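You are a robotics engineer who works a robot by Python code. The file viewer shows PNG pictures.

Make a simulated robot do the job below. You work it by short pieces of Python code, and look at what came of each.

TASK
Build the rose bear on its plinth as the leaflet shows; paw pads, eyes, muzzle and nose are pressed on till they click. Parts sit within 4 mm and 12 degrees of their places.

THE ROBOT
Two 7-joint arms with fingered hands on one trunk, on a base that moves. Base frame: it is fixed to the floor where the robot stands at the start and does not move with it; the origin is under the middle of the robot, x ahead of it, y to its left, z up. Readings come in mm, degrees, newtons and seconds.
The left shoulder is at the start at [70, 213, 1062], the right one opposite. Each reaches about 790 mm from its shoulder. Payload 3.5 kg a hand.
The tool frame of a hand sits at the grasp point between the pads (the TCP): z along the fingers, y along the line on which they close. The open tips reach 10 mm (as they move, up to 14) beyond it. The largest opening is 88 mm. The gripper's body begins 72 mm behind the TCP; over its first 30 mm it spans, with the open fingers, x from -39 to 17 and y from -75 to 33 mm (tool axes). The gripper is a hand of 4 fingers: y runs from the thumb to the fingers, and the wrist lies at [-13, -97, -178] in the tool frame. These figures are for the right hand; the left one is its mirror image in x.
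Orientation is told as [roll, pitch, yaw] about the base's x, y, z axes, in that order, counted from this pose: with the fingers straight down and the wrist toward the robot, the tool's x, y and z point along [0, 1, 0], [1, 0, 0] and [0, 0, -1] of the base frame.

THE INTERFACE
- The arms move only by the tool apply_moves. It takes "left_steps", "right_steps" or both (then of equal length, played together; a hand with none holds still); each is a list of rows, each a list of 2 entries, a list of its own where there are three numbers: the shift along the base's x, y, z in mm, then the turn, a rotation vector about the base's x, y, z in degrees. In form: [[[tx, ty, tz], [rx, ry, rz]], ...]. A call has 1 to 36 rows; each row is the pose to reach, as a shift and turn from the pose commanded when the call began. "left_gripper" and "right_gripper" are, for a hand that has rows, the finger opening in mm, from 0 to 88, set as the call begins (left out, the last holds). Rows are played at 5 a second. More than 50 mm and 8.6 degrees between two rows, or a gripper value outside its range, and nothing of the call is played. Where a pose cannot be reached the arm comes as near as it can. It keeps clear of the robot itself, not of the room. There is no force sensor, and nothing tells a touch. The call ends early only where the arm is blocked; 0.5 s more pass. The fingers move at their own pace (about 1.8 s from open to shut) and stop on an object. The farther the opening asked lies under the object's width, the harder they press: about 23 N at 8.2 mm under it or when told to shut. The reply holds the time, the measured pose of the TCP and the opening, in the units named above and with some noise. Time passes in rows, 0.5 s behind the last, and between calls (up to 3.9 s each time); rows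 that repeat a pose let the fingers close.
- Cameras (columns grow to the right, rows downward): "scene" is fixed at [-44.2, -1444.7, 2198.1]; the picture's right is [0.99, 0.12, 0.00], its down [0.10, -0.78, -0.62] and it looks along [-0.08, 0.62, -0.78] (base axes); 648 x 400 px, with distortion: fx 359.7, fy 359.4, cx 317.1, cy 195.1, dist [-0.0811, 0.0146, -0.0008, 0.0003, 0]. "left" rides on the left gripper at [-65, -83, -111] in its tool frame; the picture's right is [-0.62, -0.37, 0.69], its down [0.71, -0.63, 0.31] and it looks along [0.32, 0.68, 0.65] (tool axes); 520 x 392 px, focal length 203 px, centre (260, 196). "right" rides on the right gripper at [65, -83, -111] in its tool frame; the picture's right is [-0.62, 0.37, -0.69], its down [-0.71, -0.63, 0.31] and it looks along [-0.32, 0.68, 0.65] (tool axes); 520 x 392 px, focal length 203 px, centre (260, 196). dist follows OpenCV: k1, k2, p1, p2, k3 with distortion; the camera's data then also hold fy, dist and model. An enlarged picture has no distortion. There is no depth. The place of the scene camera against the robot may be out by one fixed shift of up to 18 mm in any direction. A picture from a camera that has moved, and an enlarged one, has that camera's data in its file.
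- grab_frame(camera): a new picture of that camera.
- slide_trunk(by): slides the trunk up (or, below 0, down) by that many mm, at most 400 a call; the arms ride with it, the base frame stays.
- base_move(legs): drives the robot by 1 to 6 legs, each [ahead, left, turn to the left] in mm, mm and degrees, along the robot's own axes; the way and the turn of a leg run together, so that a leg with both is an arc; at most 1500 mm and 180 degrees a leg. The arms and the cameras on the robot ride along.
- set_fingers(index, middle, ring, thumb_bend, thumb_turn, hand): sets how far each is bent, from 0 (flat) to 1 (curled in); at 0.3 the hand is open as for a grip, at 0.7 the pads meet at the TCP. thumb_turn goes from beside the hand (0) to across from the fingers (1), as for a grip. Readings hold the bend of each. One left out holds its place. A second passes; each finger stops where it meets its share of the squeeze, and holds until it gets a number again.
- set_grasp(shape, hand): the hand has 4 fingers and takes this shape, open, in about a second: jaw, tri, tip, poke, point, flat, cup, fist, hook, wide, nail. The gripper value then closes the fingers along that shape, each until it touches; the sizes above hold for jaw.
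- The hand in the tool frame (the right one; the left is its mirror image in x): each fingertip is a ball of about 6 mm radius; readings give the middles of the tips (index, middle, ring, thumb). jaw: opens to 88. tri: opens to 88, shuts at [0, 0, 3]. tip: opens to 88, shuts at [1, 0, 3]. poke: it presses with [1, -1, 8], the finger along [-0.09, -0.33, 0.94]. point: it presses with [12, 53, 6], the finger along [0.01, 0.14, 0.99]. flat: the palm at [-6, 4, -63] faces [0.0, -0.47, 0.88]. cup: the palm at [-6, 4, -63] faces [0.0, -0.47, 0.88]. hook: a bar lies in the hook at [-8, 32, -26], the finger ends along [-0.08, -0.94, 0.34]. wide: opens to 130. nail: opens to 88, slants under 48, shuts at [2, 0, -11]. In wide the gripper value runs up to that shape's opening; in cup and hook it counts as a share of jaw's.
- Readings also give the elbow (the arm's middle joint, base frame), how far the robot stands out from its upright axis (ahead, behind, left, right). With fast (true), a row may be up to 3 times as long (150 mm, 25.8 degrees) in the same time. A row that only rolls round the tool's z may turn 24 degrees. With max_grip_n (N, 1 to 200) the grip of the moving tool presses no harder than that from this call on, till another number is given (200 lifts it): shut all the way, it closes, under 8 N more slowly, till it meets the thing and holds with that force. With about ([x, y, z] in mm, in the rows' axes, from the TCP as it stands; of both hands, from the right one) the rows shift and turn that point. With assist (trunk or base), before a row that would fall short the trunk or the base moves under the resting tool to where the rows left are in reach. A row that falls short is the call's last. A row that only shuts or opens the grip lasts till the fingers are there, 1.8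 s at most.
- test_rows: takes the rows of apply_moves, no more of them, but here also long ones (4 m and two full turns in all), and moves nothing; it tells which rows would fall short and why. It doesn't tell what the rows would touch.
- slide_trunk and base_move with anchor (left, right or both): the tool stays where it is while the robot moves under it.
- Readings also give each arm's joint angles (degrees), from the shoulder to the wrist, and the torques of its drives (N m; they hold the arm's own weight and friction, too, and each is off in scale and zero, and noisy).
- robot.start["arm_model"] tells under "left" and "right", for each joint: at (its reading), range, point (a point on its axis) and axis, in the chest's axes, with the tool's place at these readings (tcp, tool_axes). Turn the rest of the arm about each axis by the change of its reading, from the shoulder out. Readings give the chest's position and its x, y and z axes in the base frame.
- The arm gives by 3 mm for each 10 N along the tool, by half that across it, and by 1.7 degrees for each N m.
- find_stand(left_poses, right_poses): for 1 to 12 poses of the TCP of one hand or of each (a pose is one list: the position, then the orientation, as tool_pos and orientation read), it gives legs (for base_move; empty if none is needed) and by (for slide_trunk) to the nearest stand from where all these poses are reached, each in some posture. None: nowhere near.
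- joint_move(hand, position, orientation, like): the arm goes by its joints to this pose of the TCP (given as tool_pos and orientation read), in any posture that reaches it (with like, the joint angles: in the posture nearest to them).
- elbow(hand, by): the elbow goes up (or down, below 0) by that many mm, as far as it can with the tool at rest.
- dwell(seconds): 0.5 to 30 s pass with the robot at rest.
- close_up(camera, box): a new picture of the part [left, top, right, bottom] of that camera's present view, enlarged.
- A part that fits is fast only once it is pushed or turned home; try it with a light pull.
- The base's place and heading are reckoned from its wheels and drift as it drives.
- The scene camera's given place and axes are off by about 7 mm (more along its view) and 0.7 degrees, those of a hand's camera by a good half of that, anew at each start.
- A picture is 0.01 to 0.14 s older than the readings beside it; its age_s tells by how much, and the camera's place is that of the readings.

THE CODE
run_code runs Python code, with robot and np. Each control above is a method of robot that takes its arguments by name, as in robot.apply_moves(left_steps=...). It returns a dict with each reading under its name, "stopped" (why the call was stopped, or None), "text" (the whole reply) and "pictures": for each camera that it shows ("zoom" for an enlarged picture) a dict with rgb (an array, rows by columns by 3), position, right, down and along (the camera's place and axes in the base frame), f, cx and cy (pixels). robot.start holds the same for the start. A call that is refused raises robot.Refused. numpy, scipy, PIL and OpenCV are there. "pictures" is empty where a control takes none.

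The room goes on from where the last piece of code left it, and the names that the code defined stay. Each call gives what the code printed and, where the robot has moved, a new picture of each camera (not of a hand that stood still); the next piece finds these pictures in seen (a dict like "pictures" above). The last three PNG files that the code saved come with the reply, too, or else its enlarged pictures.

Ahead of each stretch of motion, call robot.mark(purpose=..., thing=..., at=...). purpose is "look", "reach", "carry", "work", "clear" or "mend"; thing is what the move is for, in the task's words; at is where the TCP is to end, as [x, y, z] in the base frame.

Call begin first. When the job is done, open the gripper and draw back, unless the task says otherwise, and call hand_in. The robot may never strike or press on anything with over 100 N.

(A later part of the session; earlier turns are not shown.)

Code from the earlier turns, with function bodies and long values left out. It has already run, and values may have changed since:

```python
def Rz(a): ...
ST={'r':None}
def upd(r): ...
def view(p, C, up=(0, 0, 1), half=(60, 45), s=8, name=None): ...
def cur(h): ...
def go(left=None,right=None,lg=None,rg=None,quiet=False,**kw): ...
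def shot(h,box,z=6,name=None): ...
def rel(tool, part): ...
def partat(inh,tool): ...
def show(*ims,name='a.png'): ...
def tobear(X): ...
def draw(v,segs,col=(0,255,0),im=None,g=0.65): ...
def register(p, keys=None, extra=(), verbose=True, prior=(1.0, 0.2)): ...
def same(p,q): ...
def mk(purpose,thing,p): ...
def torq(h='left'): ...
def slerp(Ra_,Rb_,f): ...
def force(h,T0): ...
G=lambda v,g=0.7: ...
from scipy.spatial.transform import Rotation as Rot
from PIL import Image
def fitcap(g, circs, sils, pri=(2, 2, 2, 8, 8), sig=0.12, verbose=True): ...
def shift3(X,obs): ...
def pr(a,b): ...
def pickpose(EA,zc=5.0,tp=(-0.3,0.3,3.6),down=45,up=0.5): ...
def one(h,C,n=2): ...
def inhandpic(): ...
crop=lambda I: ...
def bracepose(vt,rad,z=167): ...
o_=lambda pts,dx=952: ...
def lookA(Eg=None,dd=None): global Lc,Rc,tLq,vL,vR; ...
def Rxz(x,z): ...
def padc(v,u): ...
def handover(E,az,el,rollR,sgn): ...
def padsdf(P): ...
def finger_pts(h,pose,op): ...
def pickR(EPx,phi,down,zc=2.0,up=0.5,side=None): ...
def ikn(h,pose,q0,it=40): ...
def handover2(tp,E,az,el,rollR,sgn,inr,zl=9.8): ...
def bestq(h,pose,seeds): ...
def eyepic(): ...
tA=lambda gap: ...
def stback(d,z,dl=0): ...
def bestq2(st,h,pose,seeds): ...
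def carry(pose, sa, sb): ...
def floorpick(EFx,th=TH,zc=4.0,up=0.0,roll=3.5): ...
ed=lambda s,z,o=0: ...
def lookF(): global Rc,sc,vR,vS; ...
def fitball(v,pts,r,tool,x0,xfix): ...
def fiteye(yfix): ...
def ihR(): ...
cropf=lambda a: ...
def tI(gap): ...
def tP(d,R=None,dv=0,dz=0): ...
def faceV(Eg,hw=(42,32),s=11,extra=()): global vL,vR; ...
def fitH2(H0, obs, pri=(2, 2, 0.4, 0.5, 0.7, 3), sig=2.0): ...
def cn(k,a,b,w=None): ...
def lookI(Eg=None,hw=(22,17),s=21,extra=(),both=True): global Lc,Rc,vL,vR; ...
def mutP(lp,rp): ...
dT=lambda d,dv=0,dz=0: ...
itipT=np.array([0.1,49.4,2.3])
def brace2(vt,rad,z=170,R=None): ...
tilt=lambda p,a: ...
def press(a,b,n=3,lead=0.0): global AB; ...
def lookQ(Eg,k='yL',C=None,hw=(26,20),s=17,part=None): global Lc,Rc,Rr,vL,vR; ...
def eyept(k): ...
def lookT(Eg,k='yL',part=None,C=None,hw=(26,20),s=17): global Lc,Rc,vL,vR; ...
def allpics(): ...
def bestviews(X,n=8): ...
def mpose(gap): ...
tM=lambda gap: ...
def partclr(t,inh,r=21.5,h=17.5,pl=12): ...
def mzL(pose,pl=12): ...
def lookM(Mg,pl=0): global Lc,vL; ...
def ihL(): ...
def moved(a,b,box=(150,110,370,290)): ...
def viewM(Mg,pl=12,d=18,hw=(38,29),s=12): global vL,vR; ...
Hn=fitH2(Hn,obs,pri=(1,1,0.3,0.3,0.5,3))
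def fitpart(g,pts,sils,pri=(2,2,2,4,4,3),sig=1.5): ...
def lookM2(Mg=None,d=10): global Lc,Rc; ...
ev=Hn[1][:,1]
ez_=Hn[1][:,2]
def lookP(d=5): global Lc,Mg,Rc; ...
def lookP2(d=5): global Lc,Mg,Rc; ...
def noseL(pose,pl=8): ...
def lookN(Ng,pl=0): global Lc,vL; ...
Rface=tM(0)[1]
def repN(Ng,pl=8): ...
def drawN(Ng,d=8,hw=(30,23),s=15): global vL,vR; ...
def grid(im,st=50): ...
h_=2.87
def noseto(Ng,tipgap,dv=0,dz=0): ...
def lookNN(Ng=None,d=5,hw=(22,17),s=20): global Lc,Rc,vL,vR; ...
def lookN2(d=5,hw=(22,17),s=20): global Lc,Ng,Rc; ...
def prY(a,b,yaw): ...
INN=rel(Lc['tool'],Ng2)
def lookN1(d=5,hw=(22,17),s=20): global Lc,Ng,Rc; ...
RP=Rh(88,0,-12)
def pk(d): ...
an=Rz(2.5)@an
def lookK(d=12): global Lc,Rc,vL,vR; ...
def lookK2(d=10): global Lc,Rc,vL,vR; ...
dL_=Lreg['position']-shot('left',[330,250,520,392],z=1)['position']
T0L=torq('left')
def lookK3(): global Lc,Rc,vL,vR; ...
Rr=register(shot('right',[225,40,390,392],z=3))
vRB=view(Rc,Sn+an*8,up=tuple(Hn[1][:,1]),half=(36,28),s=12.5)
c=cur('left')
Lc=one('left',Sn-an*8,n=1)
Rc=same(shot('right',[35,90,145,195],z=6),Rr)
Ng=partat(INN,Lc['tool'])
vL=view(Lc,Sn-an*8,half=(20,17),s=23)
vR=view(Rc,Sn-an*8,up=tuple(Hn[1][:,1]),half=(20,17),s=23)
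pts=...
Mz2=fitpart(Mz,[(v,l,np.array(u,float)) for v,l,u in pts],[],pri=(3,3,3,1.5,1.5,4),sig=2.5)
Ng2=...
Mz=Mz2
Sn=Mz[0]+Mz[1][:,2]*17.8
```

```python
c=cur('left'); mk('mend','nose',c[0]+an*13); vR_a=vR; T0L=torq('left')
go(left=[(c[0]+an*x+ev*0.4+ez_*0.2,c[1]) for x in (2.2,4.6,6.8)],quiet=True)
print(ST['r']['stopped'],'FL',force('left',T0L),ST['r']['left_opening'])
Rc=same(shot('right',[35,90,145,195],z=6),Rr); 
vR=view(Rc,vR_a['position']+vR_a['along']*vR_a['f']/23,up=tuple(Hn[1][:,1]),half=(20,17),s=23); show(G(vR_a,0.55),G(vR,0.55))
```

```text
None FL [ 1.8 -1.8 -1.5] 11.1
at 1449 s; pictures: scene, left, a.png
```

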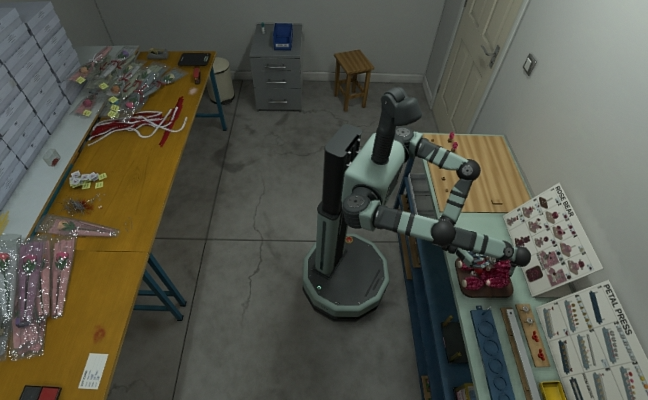

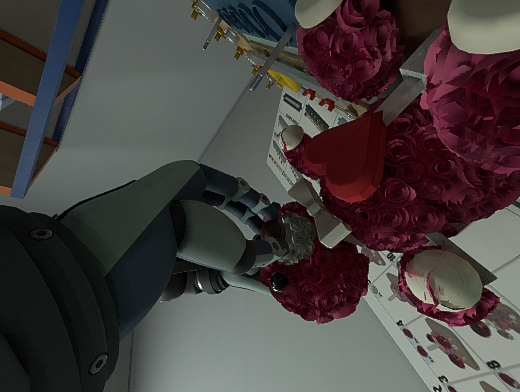

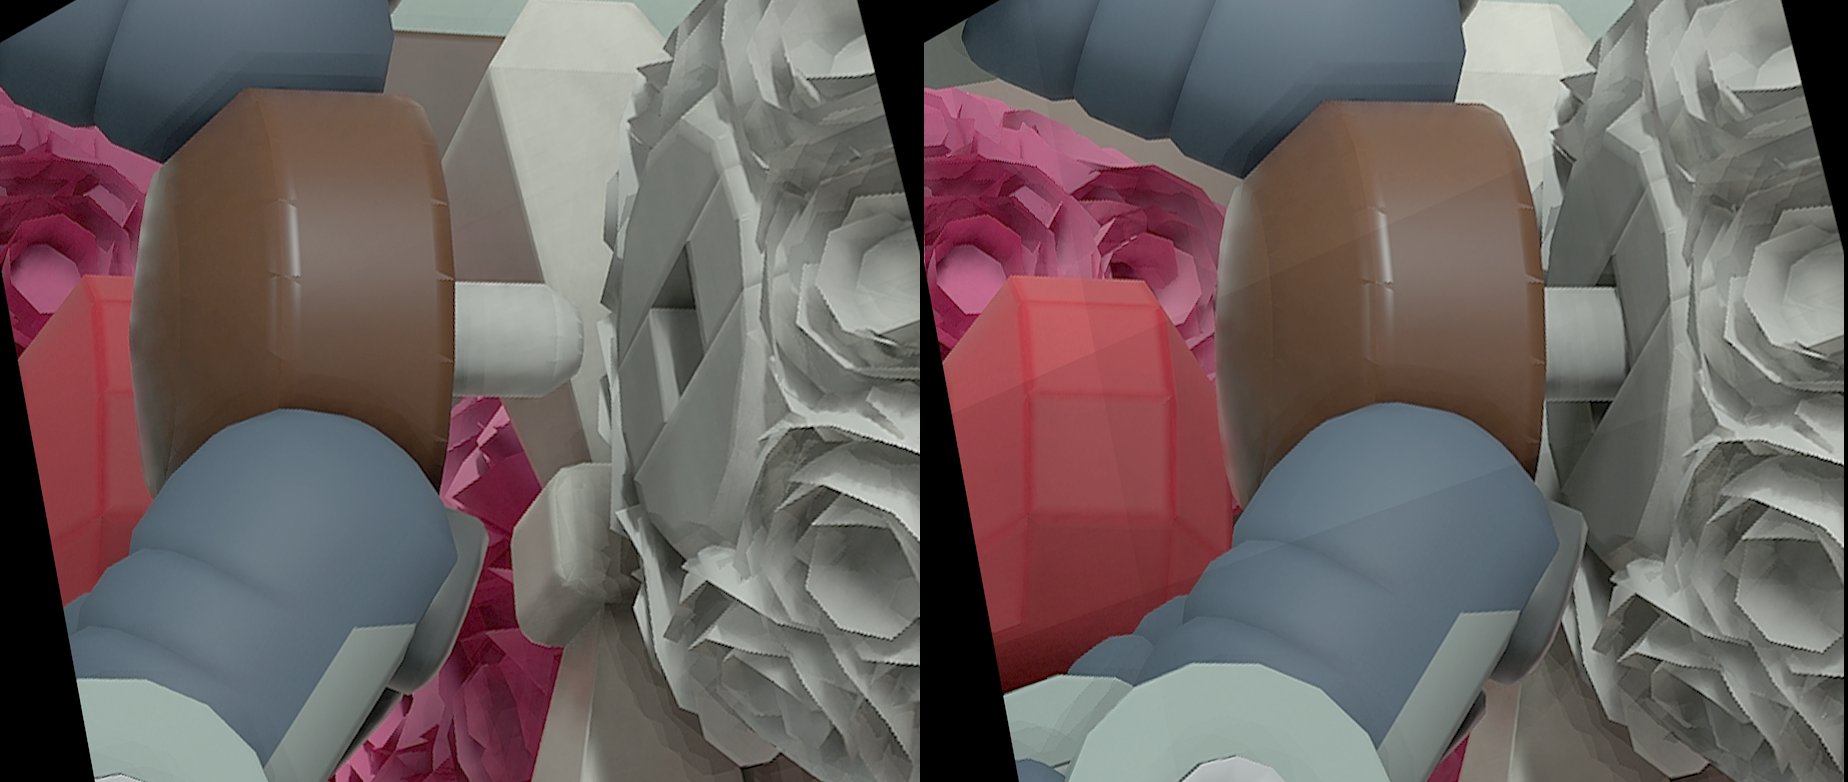

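```python
c=cur('left')
go(left=[(c[0]+an*x+ev*0.2,c[1]) for x in (2,4.2,6.0)],quiet=True)
print(ST['r']['stopped'],'FL',force('left',T0L),ST['r']['left_opening'])
Rr=register(shot('right',[225,40,390,392],z=3)); Rc=same(shot('right',[40,90,160,200],z=6),Rr)
vR=view(Rc,Sn-an*5,up=tuple(Hn[1][:,1]),half=(22,17),s=20); 
Nq=(Sn,np.column_stack([[0,0,1.],np.cross([0,0,1.],an),-an])); show(G(vR,0.6),draw(vR,noseL(Nq,0),g=0.6))
```

```text
None FL [2.4 0.  0.1] 11.1
reg right 262 d [-1.2   0.58 -0.12  0.07  0.03  0.06] rms 0.05 true-cmd [-1.77  1.    0.42] [0.06 0.1  0.13]
at 1450 s; pictures: scene, left, a.png
```

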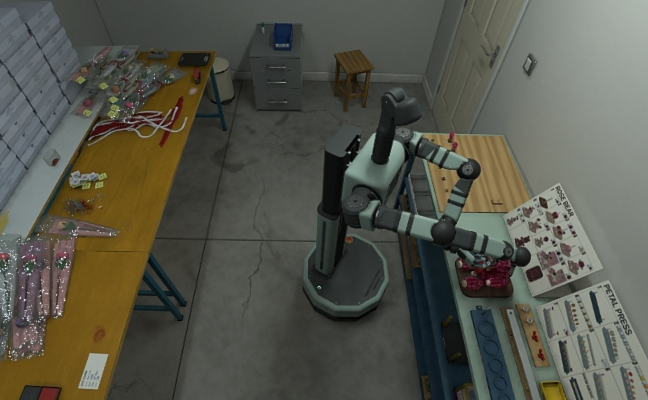

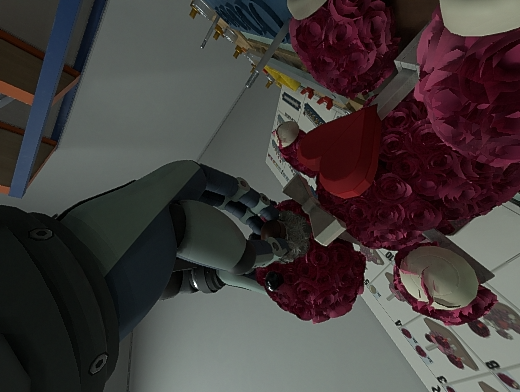

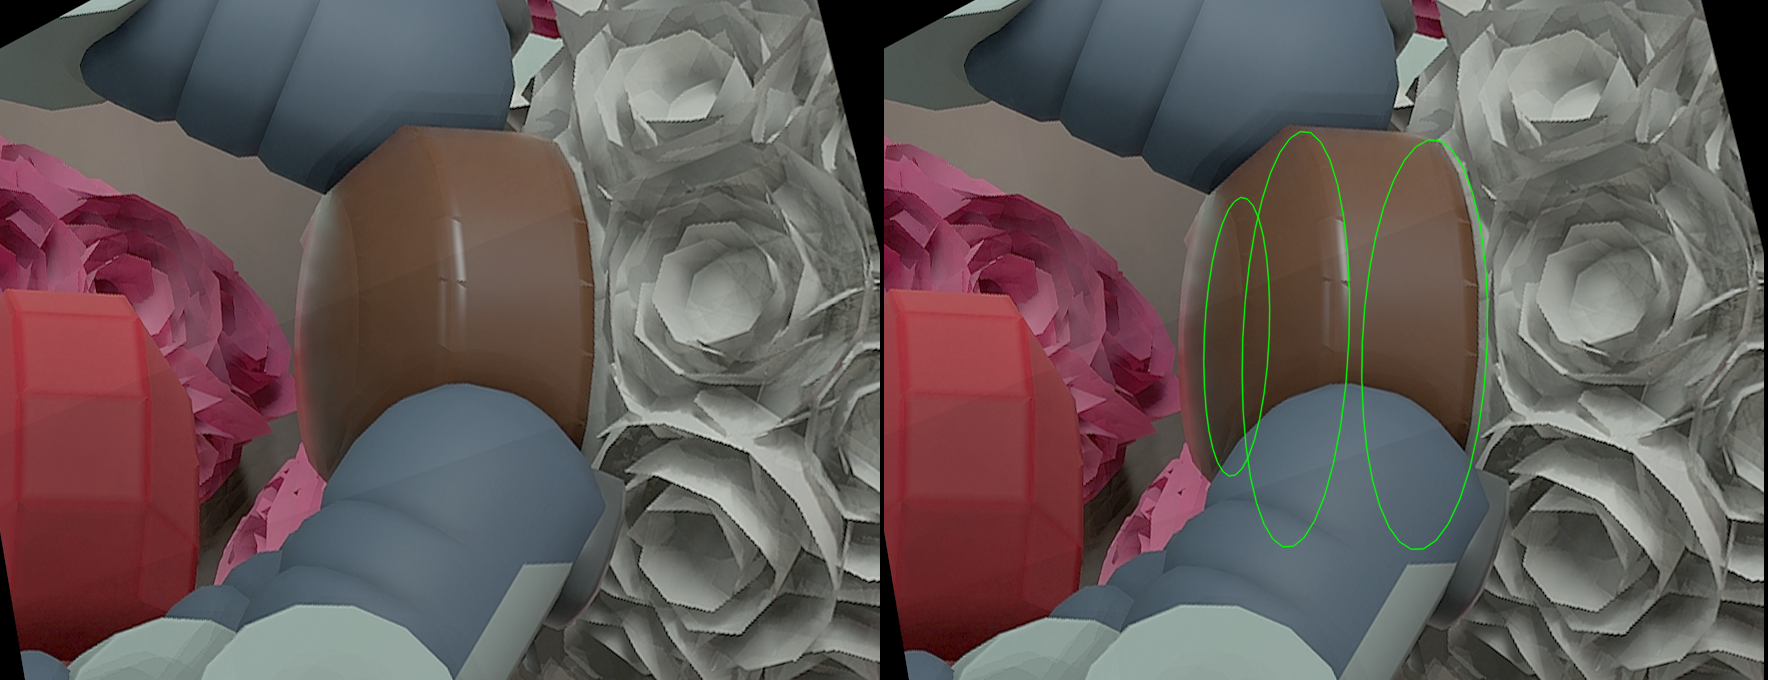

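```python
Sn=Sn-an*0.8
c=cur('left'); mk('clear','nose',pk(14)[0])
PP=[c,(c[0]-an*0.5,c[1]),(c[0]-an*5,c[1]),(c[0]-an*13,slerp(c[1],RP,0.25)),(c[0]*0.2+pk(13)[0]*0.8,slerp(c[1],RP,0.65)),pk(13)]
go(left=PP,lg=38,max_grip_n=200,quiet=True)
Rc=same(shot('right',[40,90,160,200],z=6),Rr); vR=view(Rc,Sn-an*5,up=tuple(Hn[1][:,1]),half=(22,17),s=20); Nq=(Sn,Nq[1]); show(G(vR,0.6),draw(vR,noseL(Nq,0),g=0.6)); print(ST['r']['time_s'])
```

```text
1453.2
at 1453 s; pictures: scene, left, a.png
```

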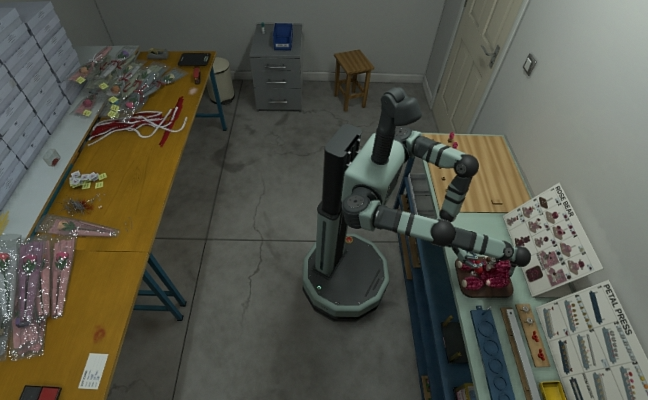

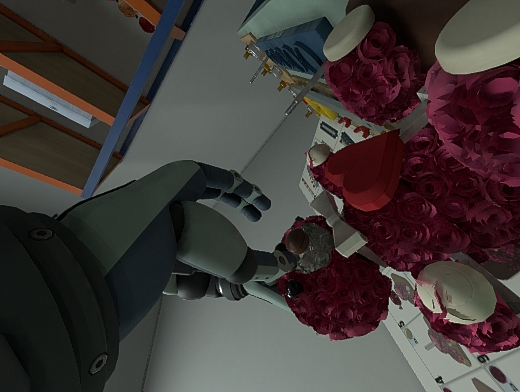

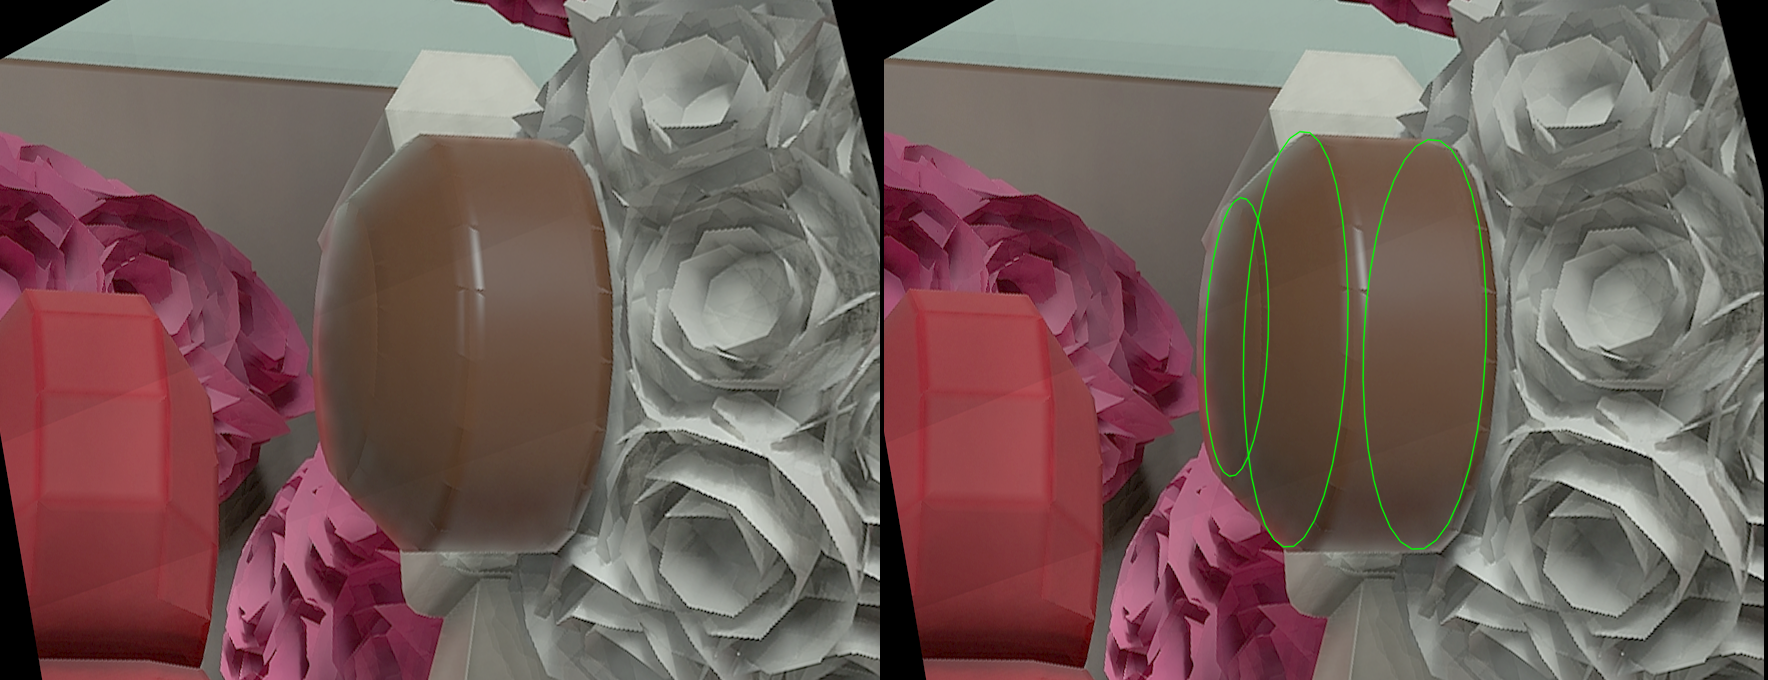

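```python
Sn=Sn+an*0.5
mk('work','nose',pk(0)[0])
upd(robot.set_grasp(shape='poke',hand='left'))
sh_=-ev*0.9+ez_*0.4
go(left=[(pk(x)[0]+sh_,RP) for x in (8.5,4,1.2)],quiet=True)
lookK(); print(np.round(tobear(Sn),1),np.round(tobear(cur('right')[0]+cur('right')[1]@itipT),1))
```

```text
ball [-18.9   -0.48   0.01]
[-61.1  -0.6 147.3] [ 61.5   1.5 165.8]
at 1456 s; pictures: scene, left, a.png
```

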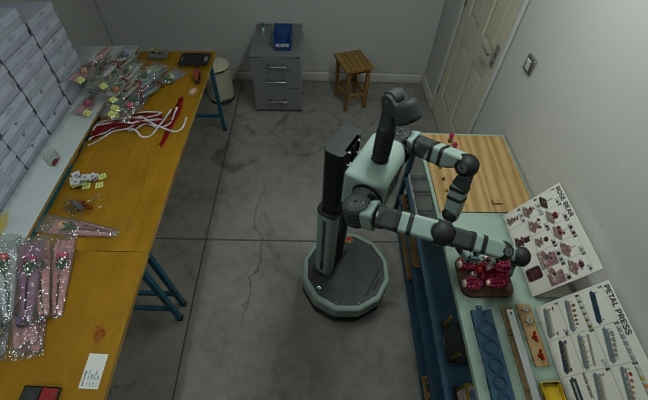

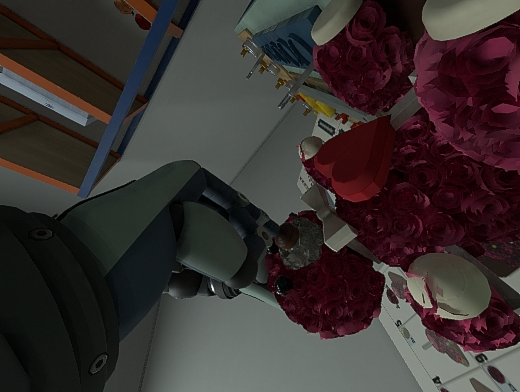

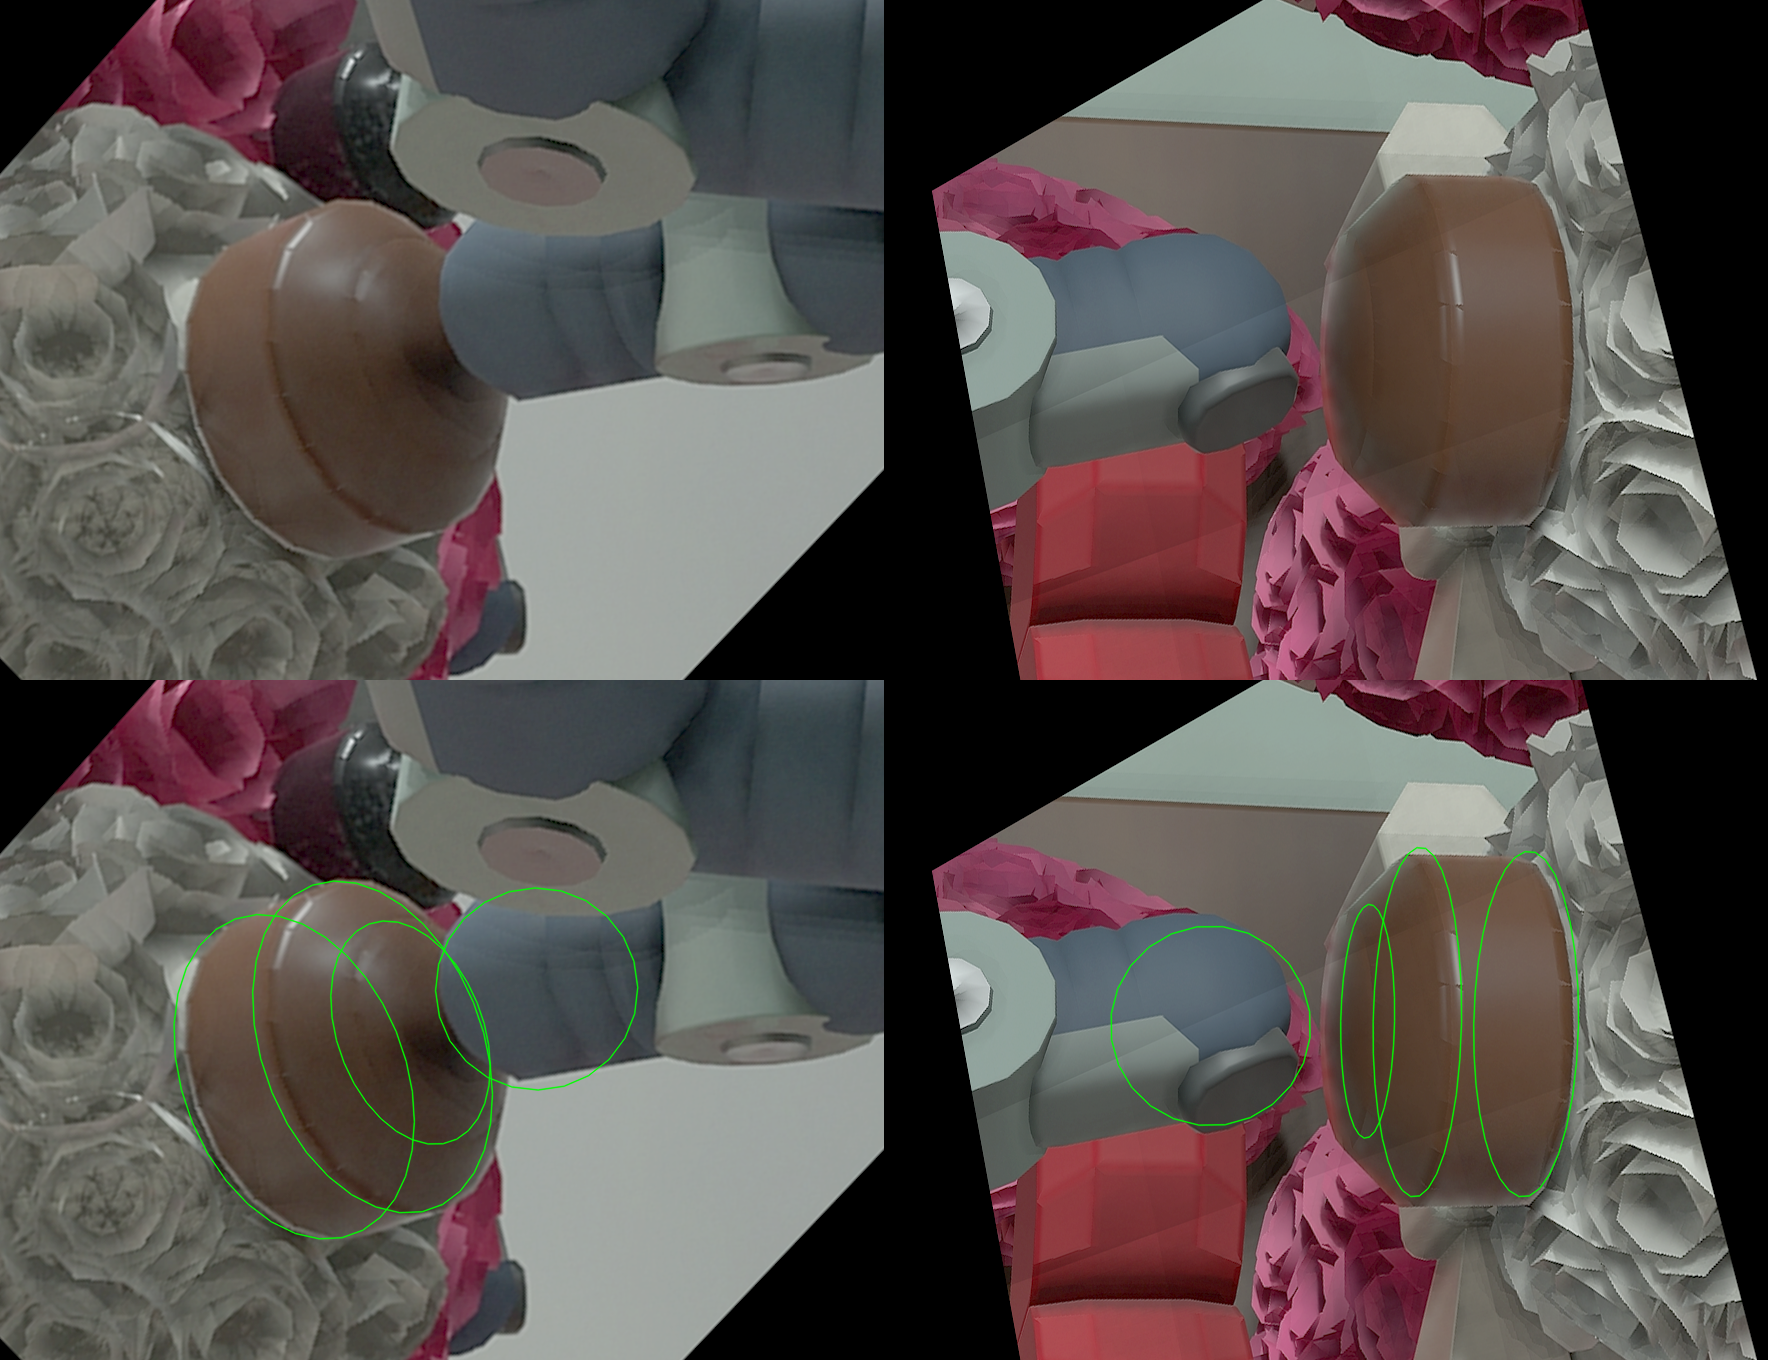

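```python
cL=cur('left'); cR=cur('right'); n_=-an; lat=-ev*0.6; T0L=torq('left'); T0R=torq('right'); mk('work','nose',cL[0]+an*21)
ps=[pr(*x) for x in [(0.8,3),(2.0,6),(4.0,8.7),(6.8,11.6),(9.7,14.5),(12.6,17.4),(15.6,20.4),(18.6,23.4),(21.5,26.3)]]
go(left=[p[0] for p in ps],right=[p[1] for p in ps],quiet=True); AB=[21.5,26.3]
print(ST['r']['stopped'],'FL',force('left',T0L),ST['r']['left_fingertips'][0],ST['r']['time_s'])
lookK2()
```

```text
None FL [32.5 -2.1 -6.4] [-2.3, -1.6, 1.0] 1458.0
at 1458 s; pictures: scene, right, left, a.png
```

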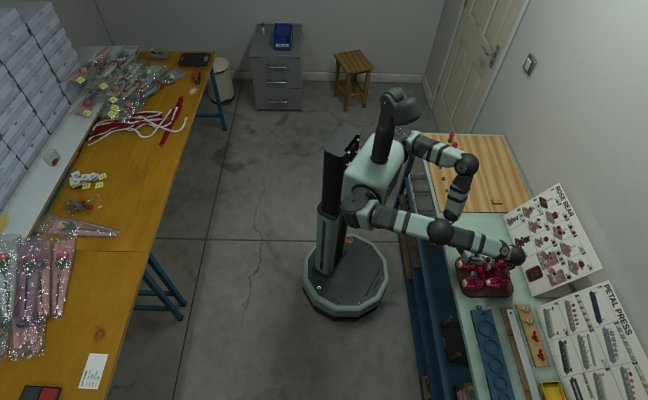

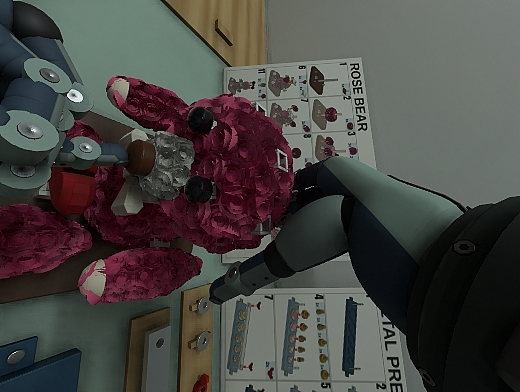

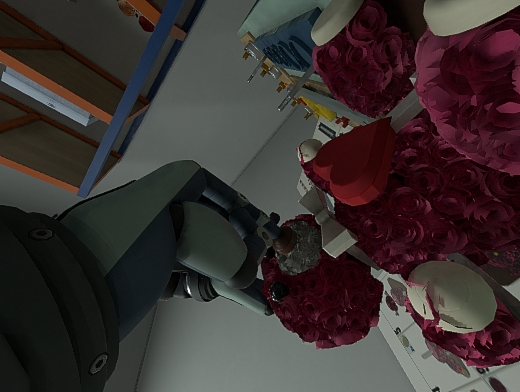

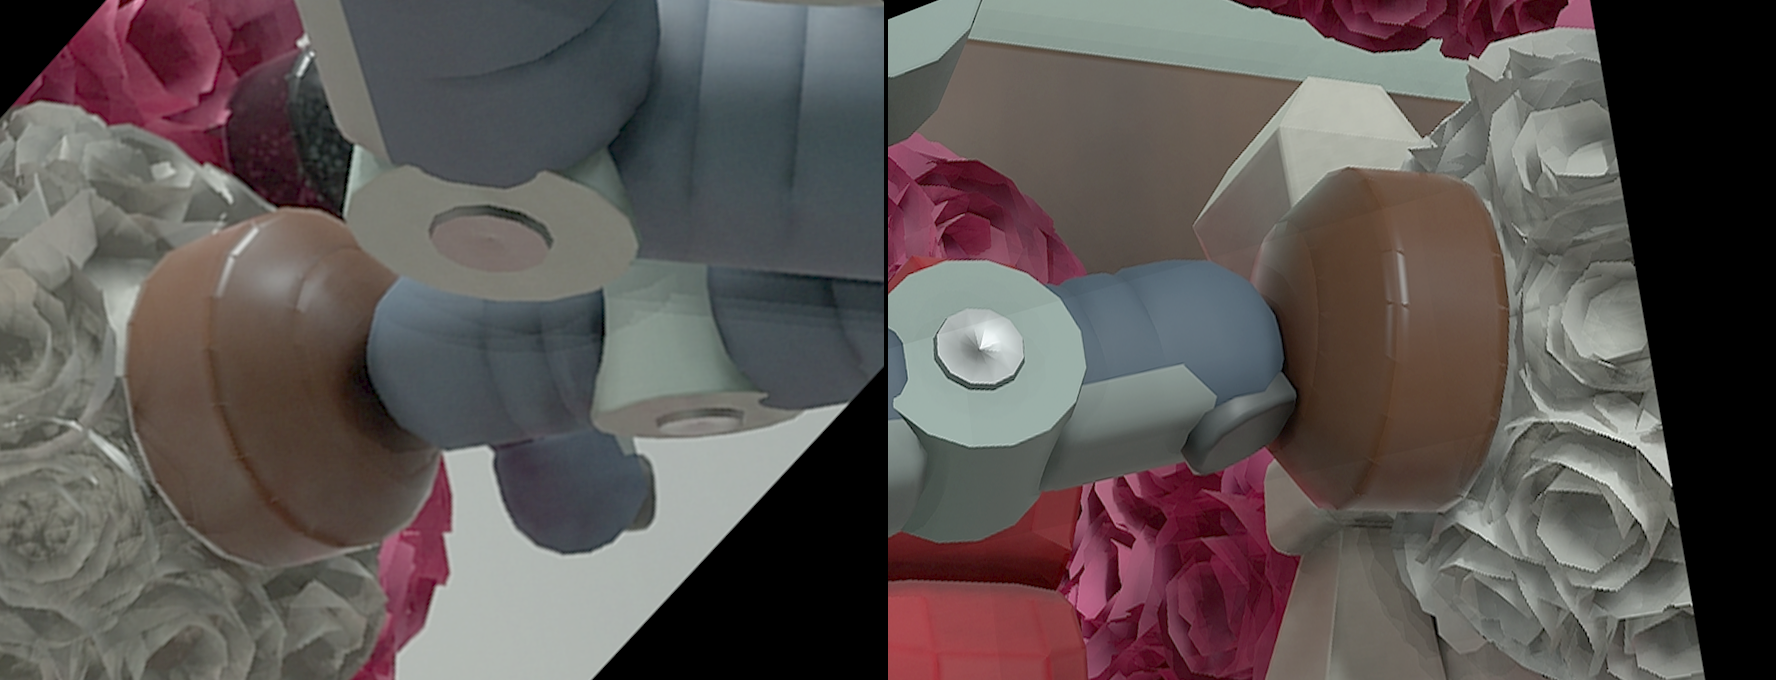

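```python
ps=[pr(*x) for x in [(17,21.8),(12.5,17.2),(8.3,12.6),(4.6,8.3),(1.5,4),(-4,0),(-10,-3)]]
L_=[p[0] for p in ps]; Rface2=Rz(2.3)@Rface; L_[-2]=(L_[-2][0],slerp(RP,Rface2,0.35)); L_[-1]=(L_[-1][0],slerp(RP,Rface2,0.75))
mk('clear','nose',L_[-1][0])
go(left=L_,right=[p[1] for p in ps],quiet=True); AB=[-10,-3]
print(ST['r']['stopped'])
upd(robot.set_grasp(shape='tri',hand='left'))
Rr=register(shot('right',[225,40,390,392],z=3))
Lreg=register(shot('left',[330,250,520,392],z=3)); dL_=Lreg['position']-shot('left',[330,250,520,392],z=1)['position']; print(dL_)
lookK(6); print(ST['r']['time_s'])
```

```text
None
reg right 272 d [-0.59  0.28  0.05  0.07  0.01  0.1 ] rms 0.05 true-cmd [-1.62  1.76 -0.45] [0.06 0.12 0.15]
reg left 40 d [-0.68  0.39 -0.48  0.13  0.01  0.05] rms 0.11 true-cmd [-1.05  0.17 -0.78] [-0.01  0.11 -0.15]
[-0.76  0.43 -0.28]
ball [-28.41  -0.56  -0.22]
1461.8
at 1472 s; pictures: scene, right, left, a.png
```

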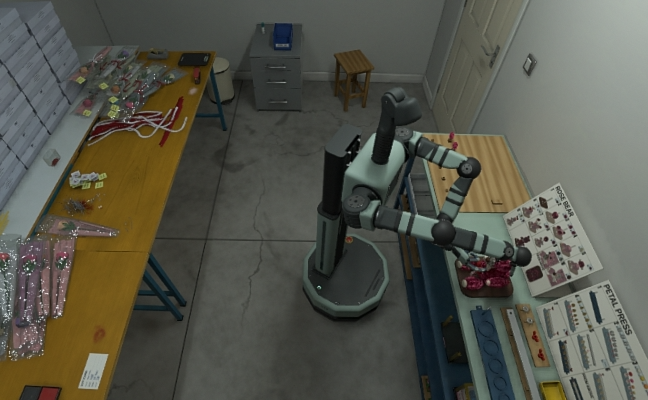

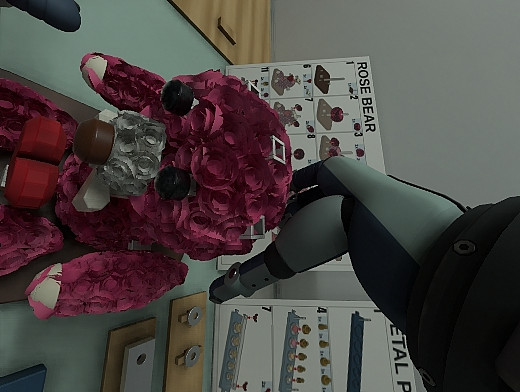

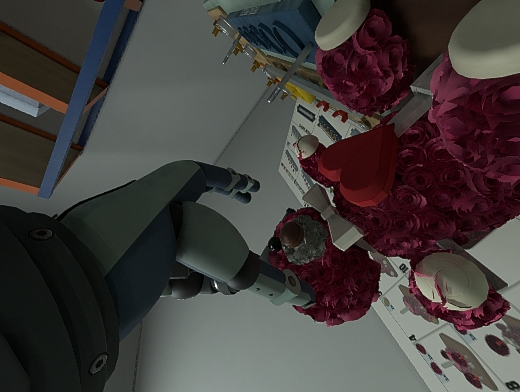

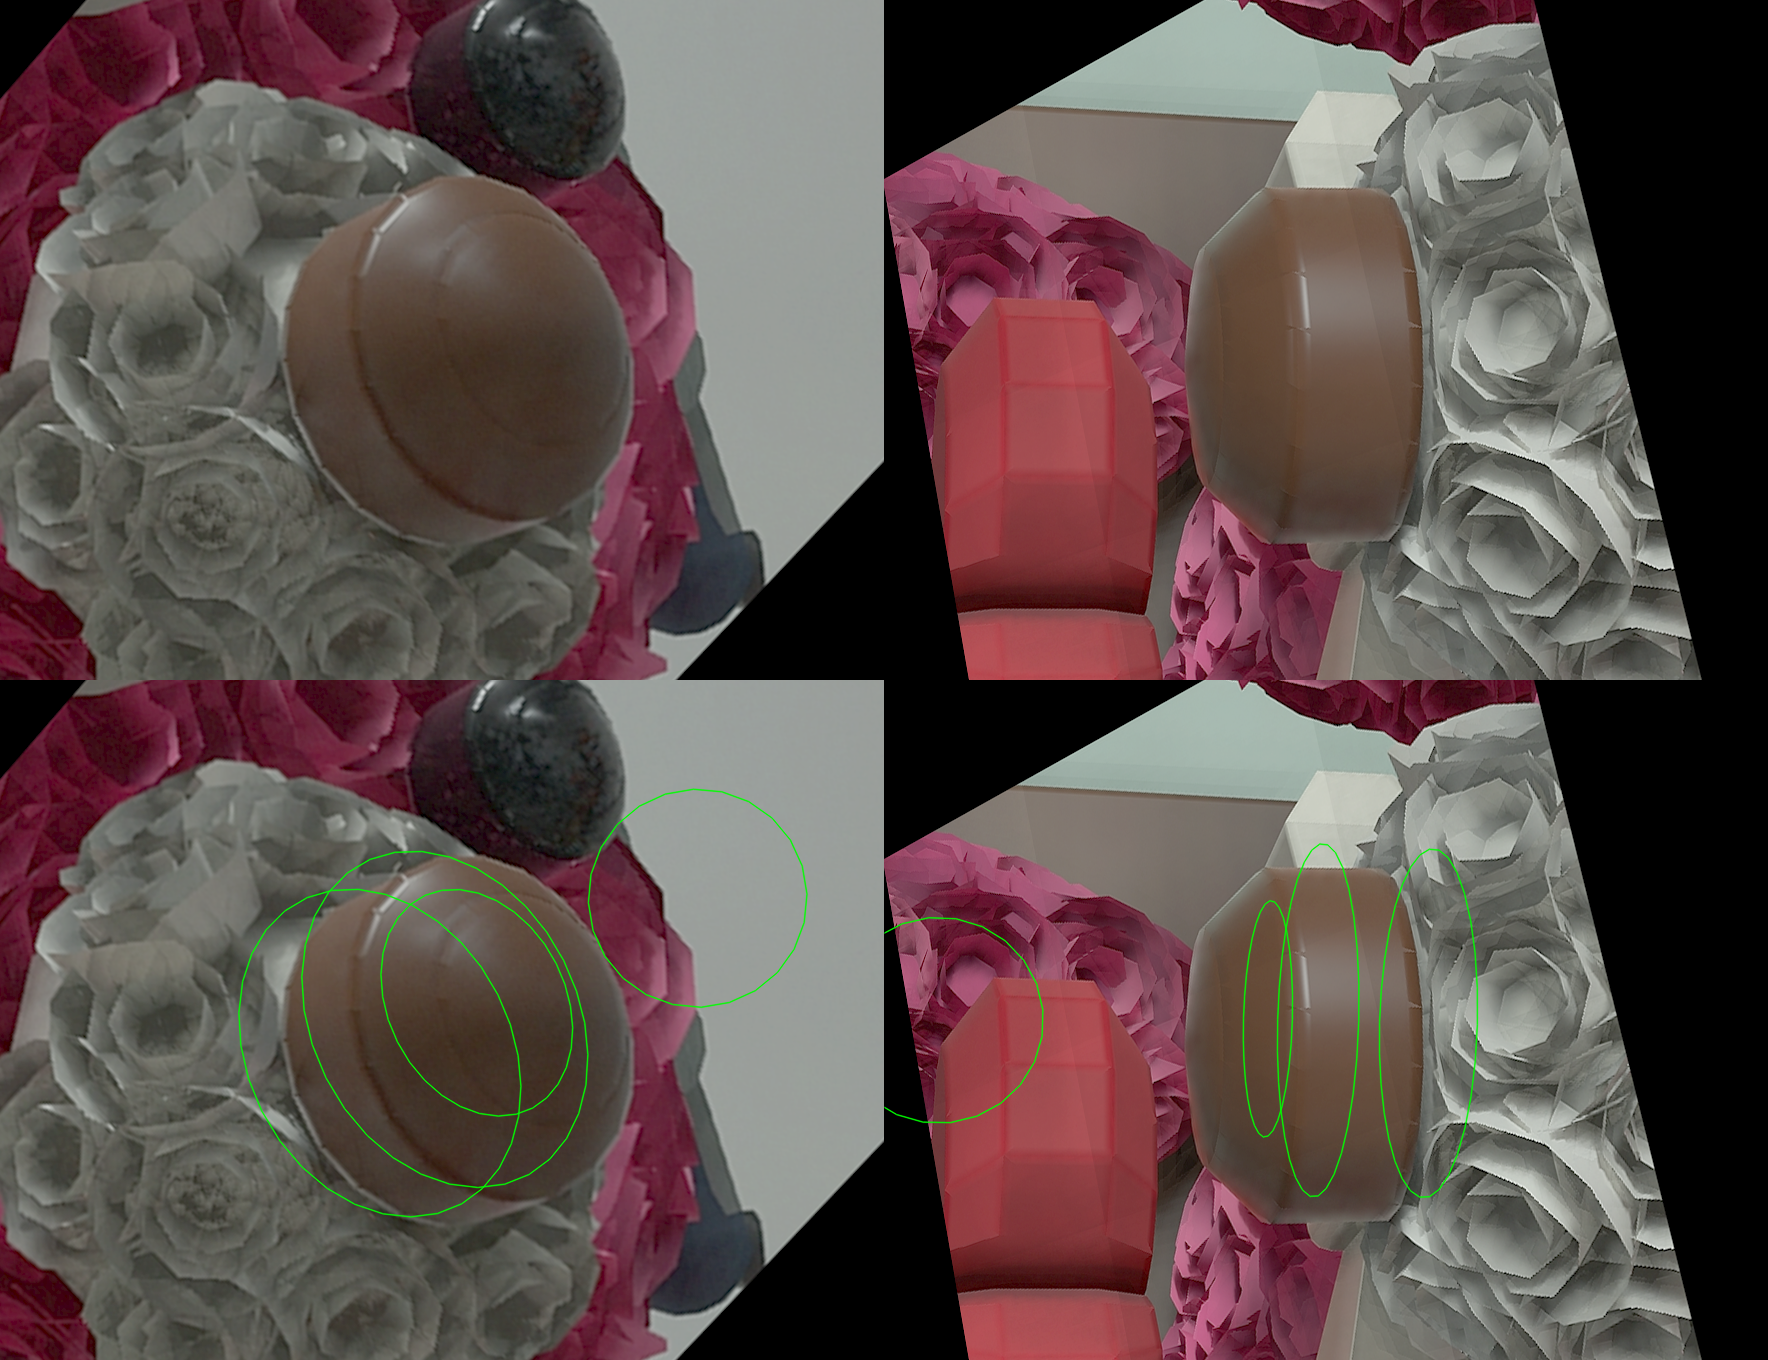

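```python
d=shift3(Sn-an*5,[(vL,(45,5)),(vR,(-54,24))]); print(np.round(d@Hn[1],2)); Sn=Sn+d
tG=(Sn-Rface2@np.array([0.5,0.8,9.0])+an*1.6+ez_*1.4+ev*0.3,Rface2); mk('work','nose',tG[0])
c=cur('left')
PP=[(c[0]+(tG[0]-c[0])*f,slerp(c[1],Rface2,min(1,f*3))) for f in (0.1,0.25,0.45,0.65,0.82,0.94,1)]
go(left=PP,lg=30,max_grip_n=16,quiet=True)
lookK(6); print(np.round((Sn-Lc['tool'][0])@Lc['tool'][1],2),ST['r']['left_opening'],ST['r']['time_s'])
```

```text
[-2.95 -1.32 -1.06]
ball [-5.2   1.02 -1.97]
[0.14 2.14 9.23] 29.5 1474.2
at 1474 s; pictures: scene, left, a.png
```

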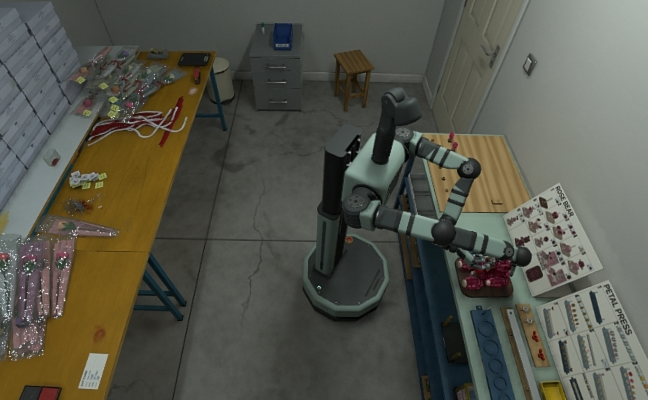

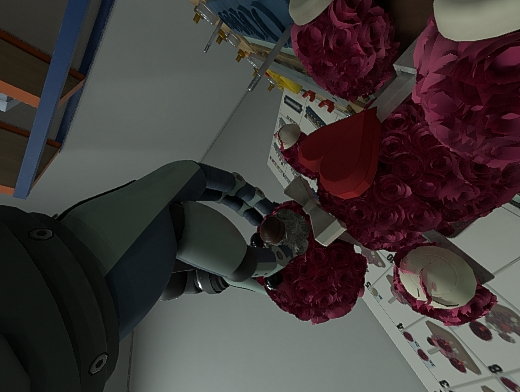

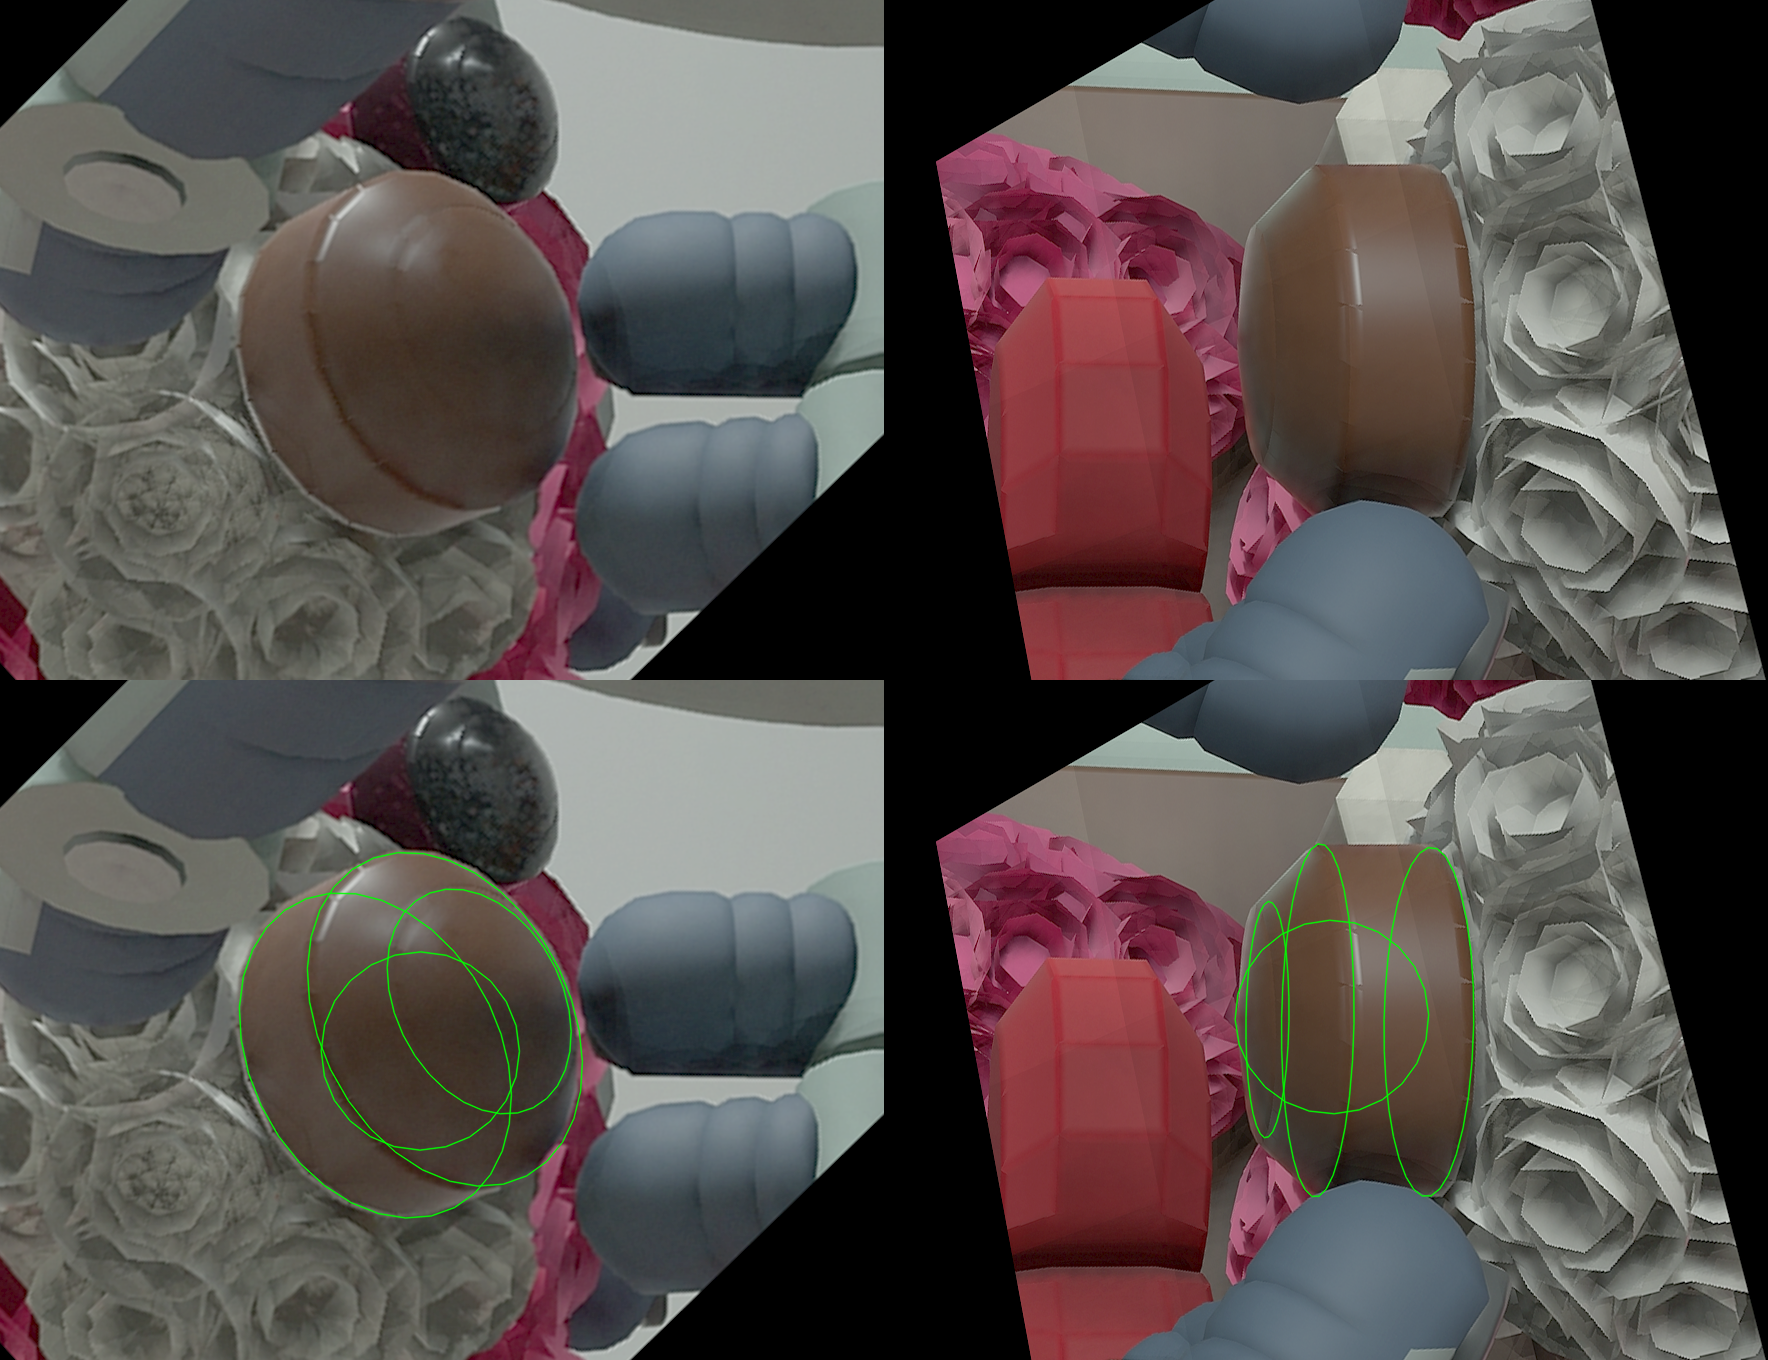

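```python
c=cur('left'); c1=(c[0]-ev*1.6-an*0.2,c[1])
go(left=[c1,c1,c1],lg=0,max_grip_n=3,quiet=True)
print(ST['r']['left_opening'],ST['r']['left_fingertips'])
Rc=same(shot('right',[30,80,190,215],z=6),Rr); vRB=view(Rc,Sn+an*8,up=tuple(Hn[1][:,1]),half=(36,28),s=12.5); T0L=torq('left')
c=cur('left'); mk('work','nose',c[0]-an*4.6)
go(left=[(c[0]-an*x-ev*x*0.12,c[1]) for x in (1.4,3.0,4.6)],quiet=True)
print(ST['r']['stopped'],'FL',force('left',T0L),ST['r']['left_opening'])
Rc=same(shot('right',[30,80,190,215],z=6),Rr); vR=view(Rc,Sn+an*8,up=tuple(Hn[1][:,1]),half=(36,28),s=12.5); show(G(vRB,0.6),G(vR,0.6))
```

```text
15.8 [[-8.4, 10.7, 4.1], [7.0, 11.2, 3.0], [20.7, -6.3, -45.6], [-0.2, -17.4, 2.6]]
None FL [ 1.  -2.9 -2. ] 14.6
at 1477 s; pictures: scene, left, a.png
```

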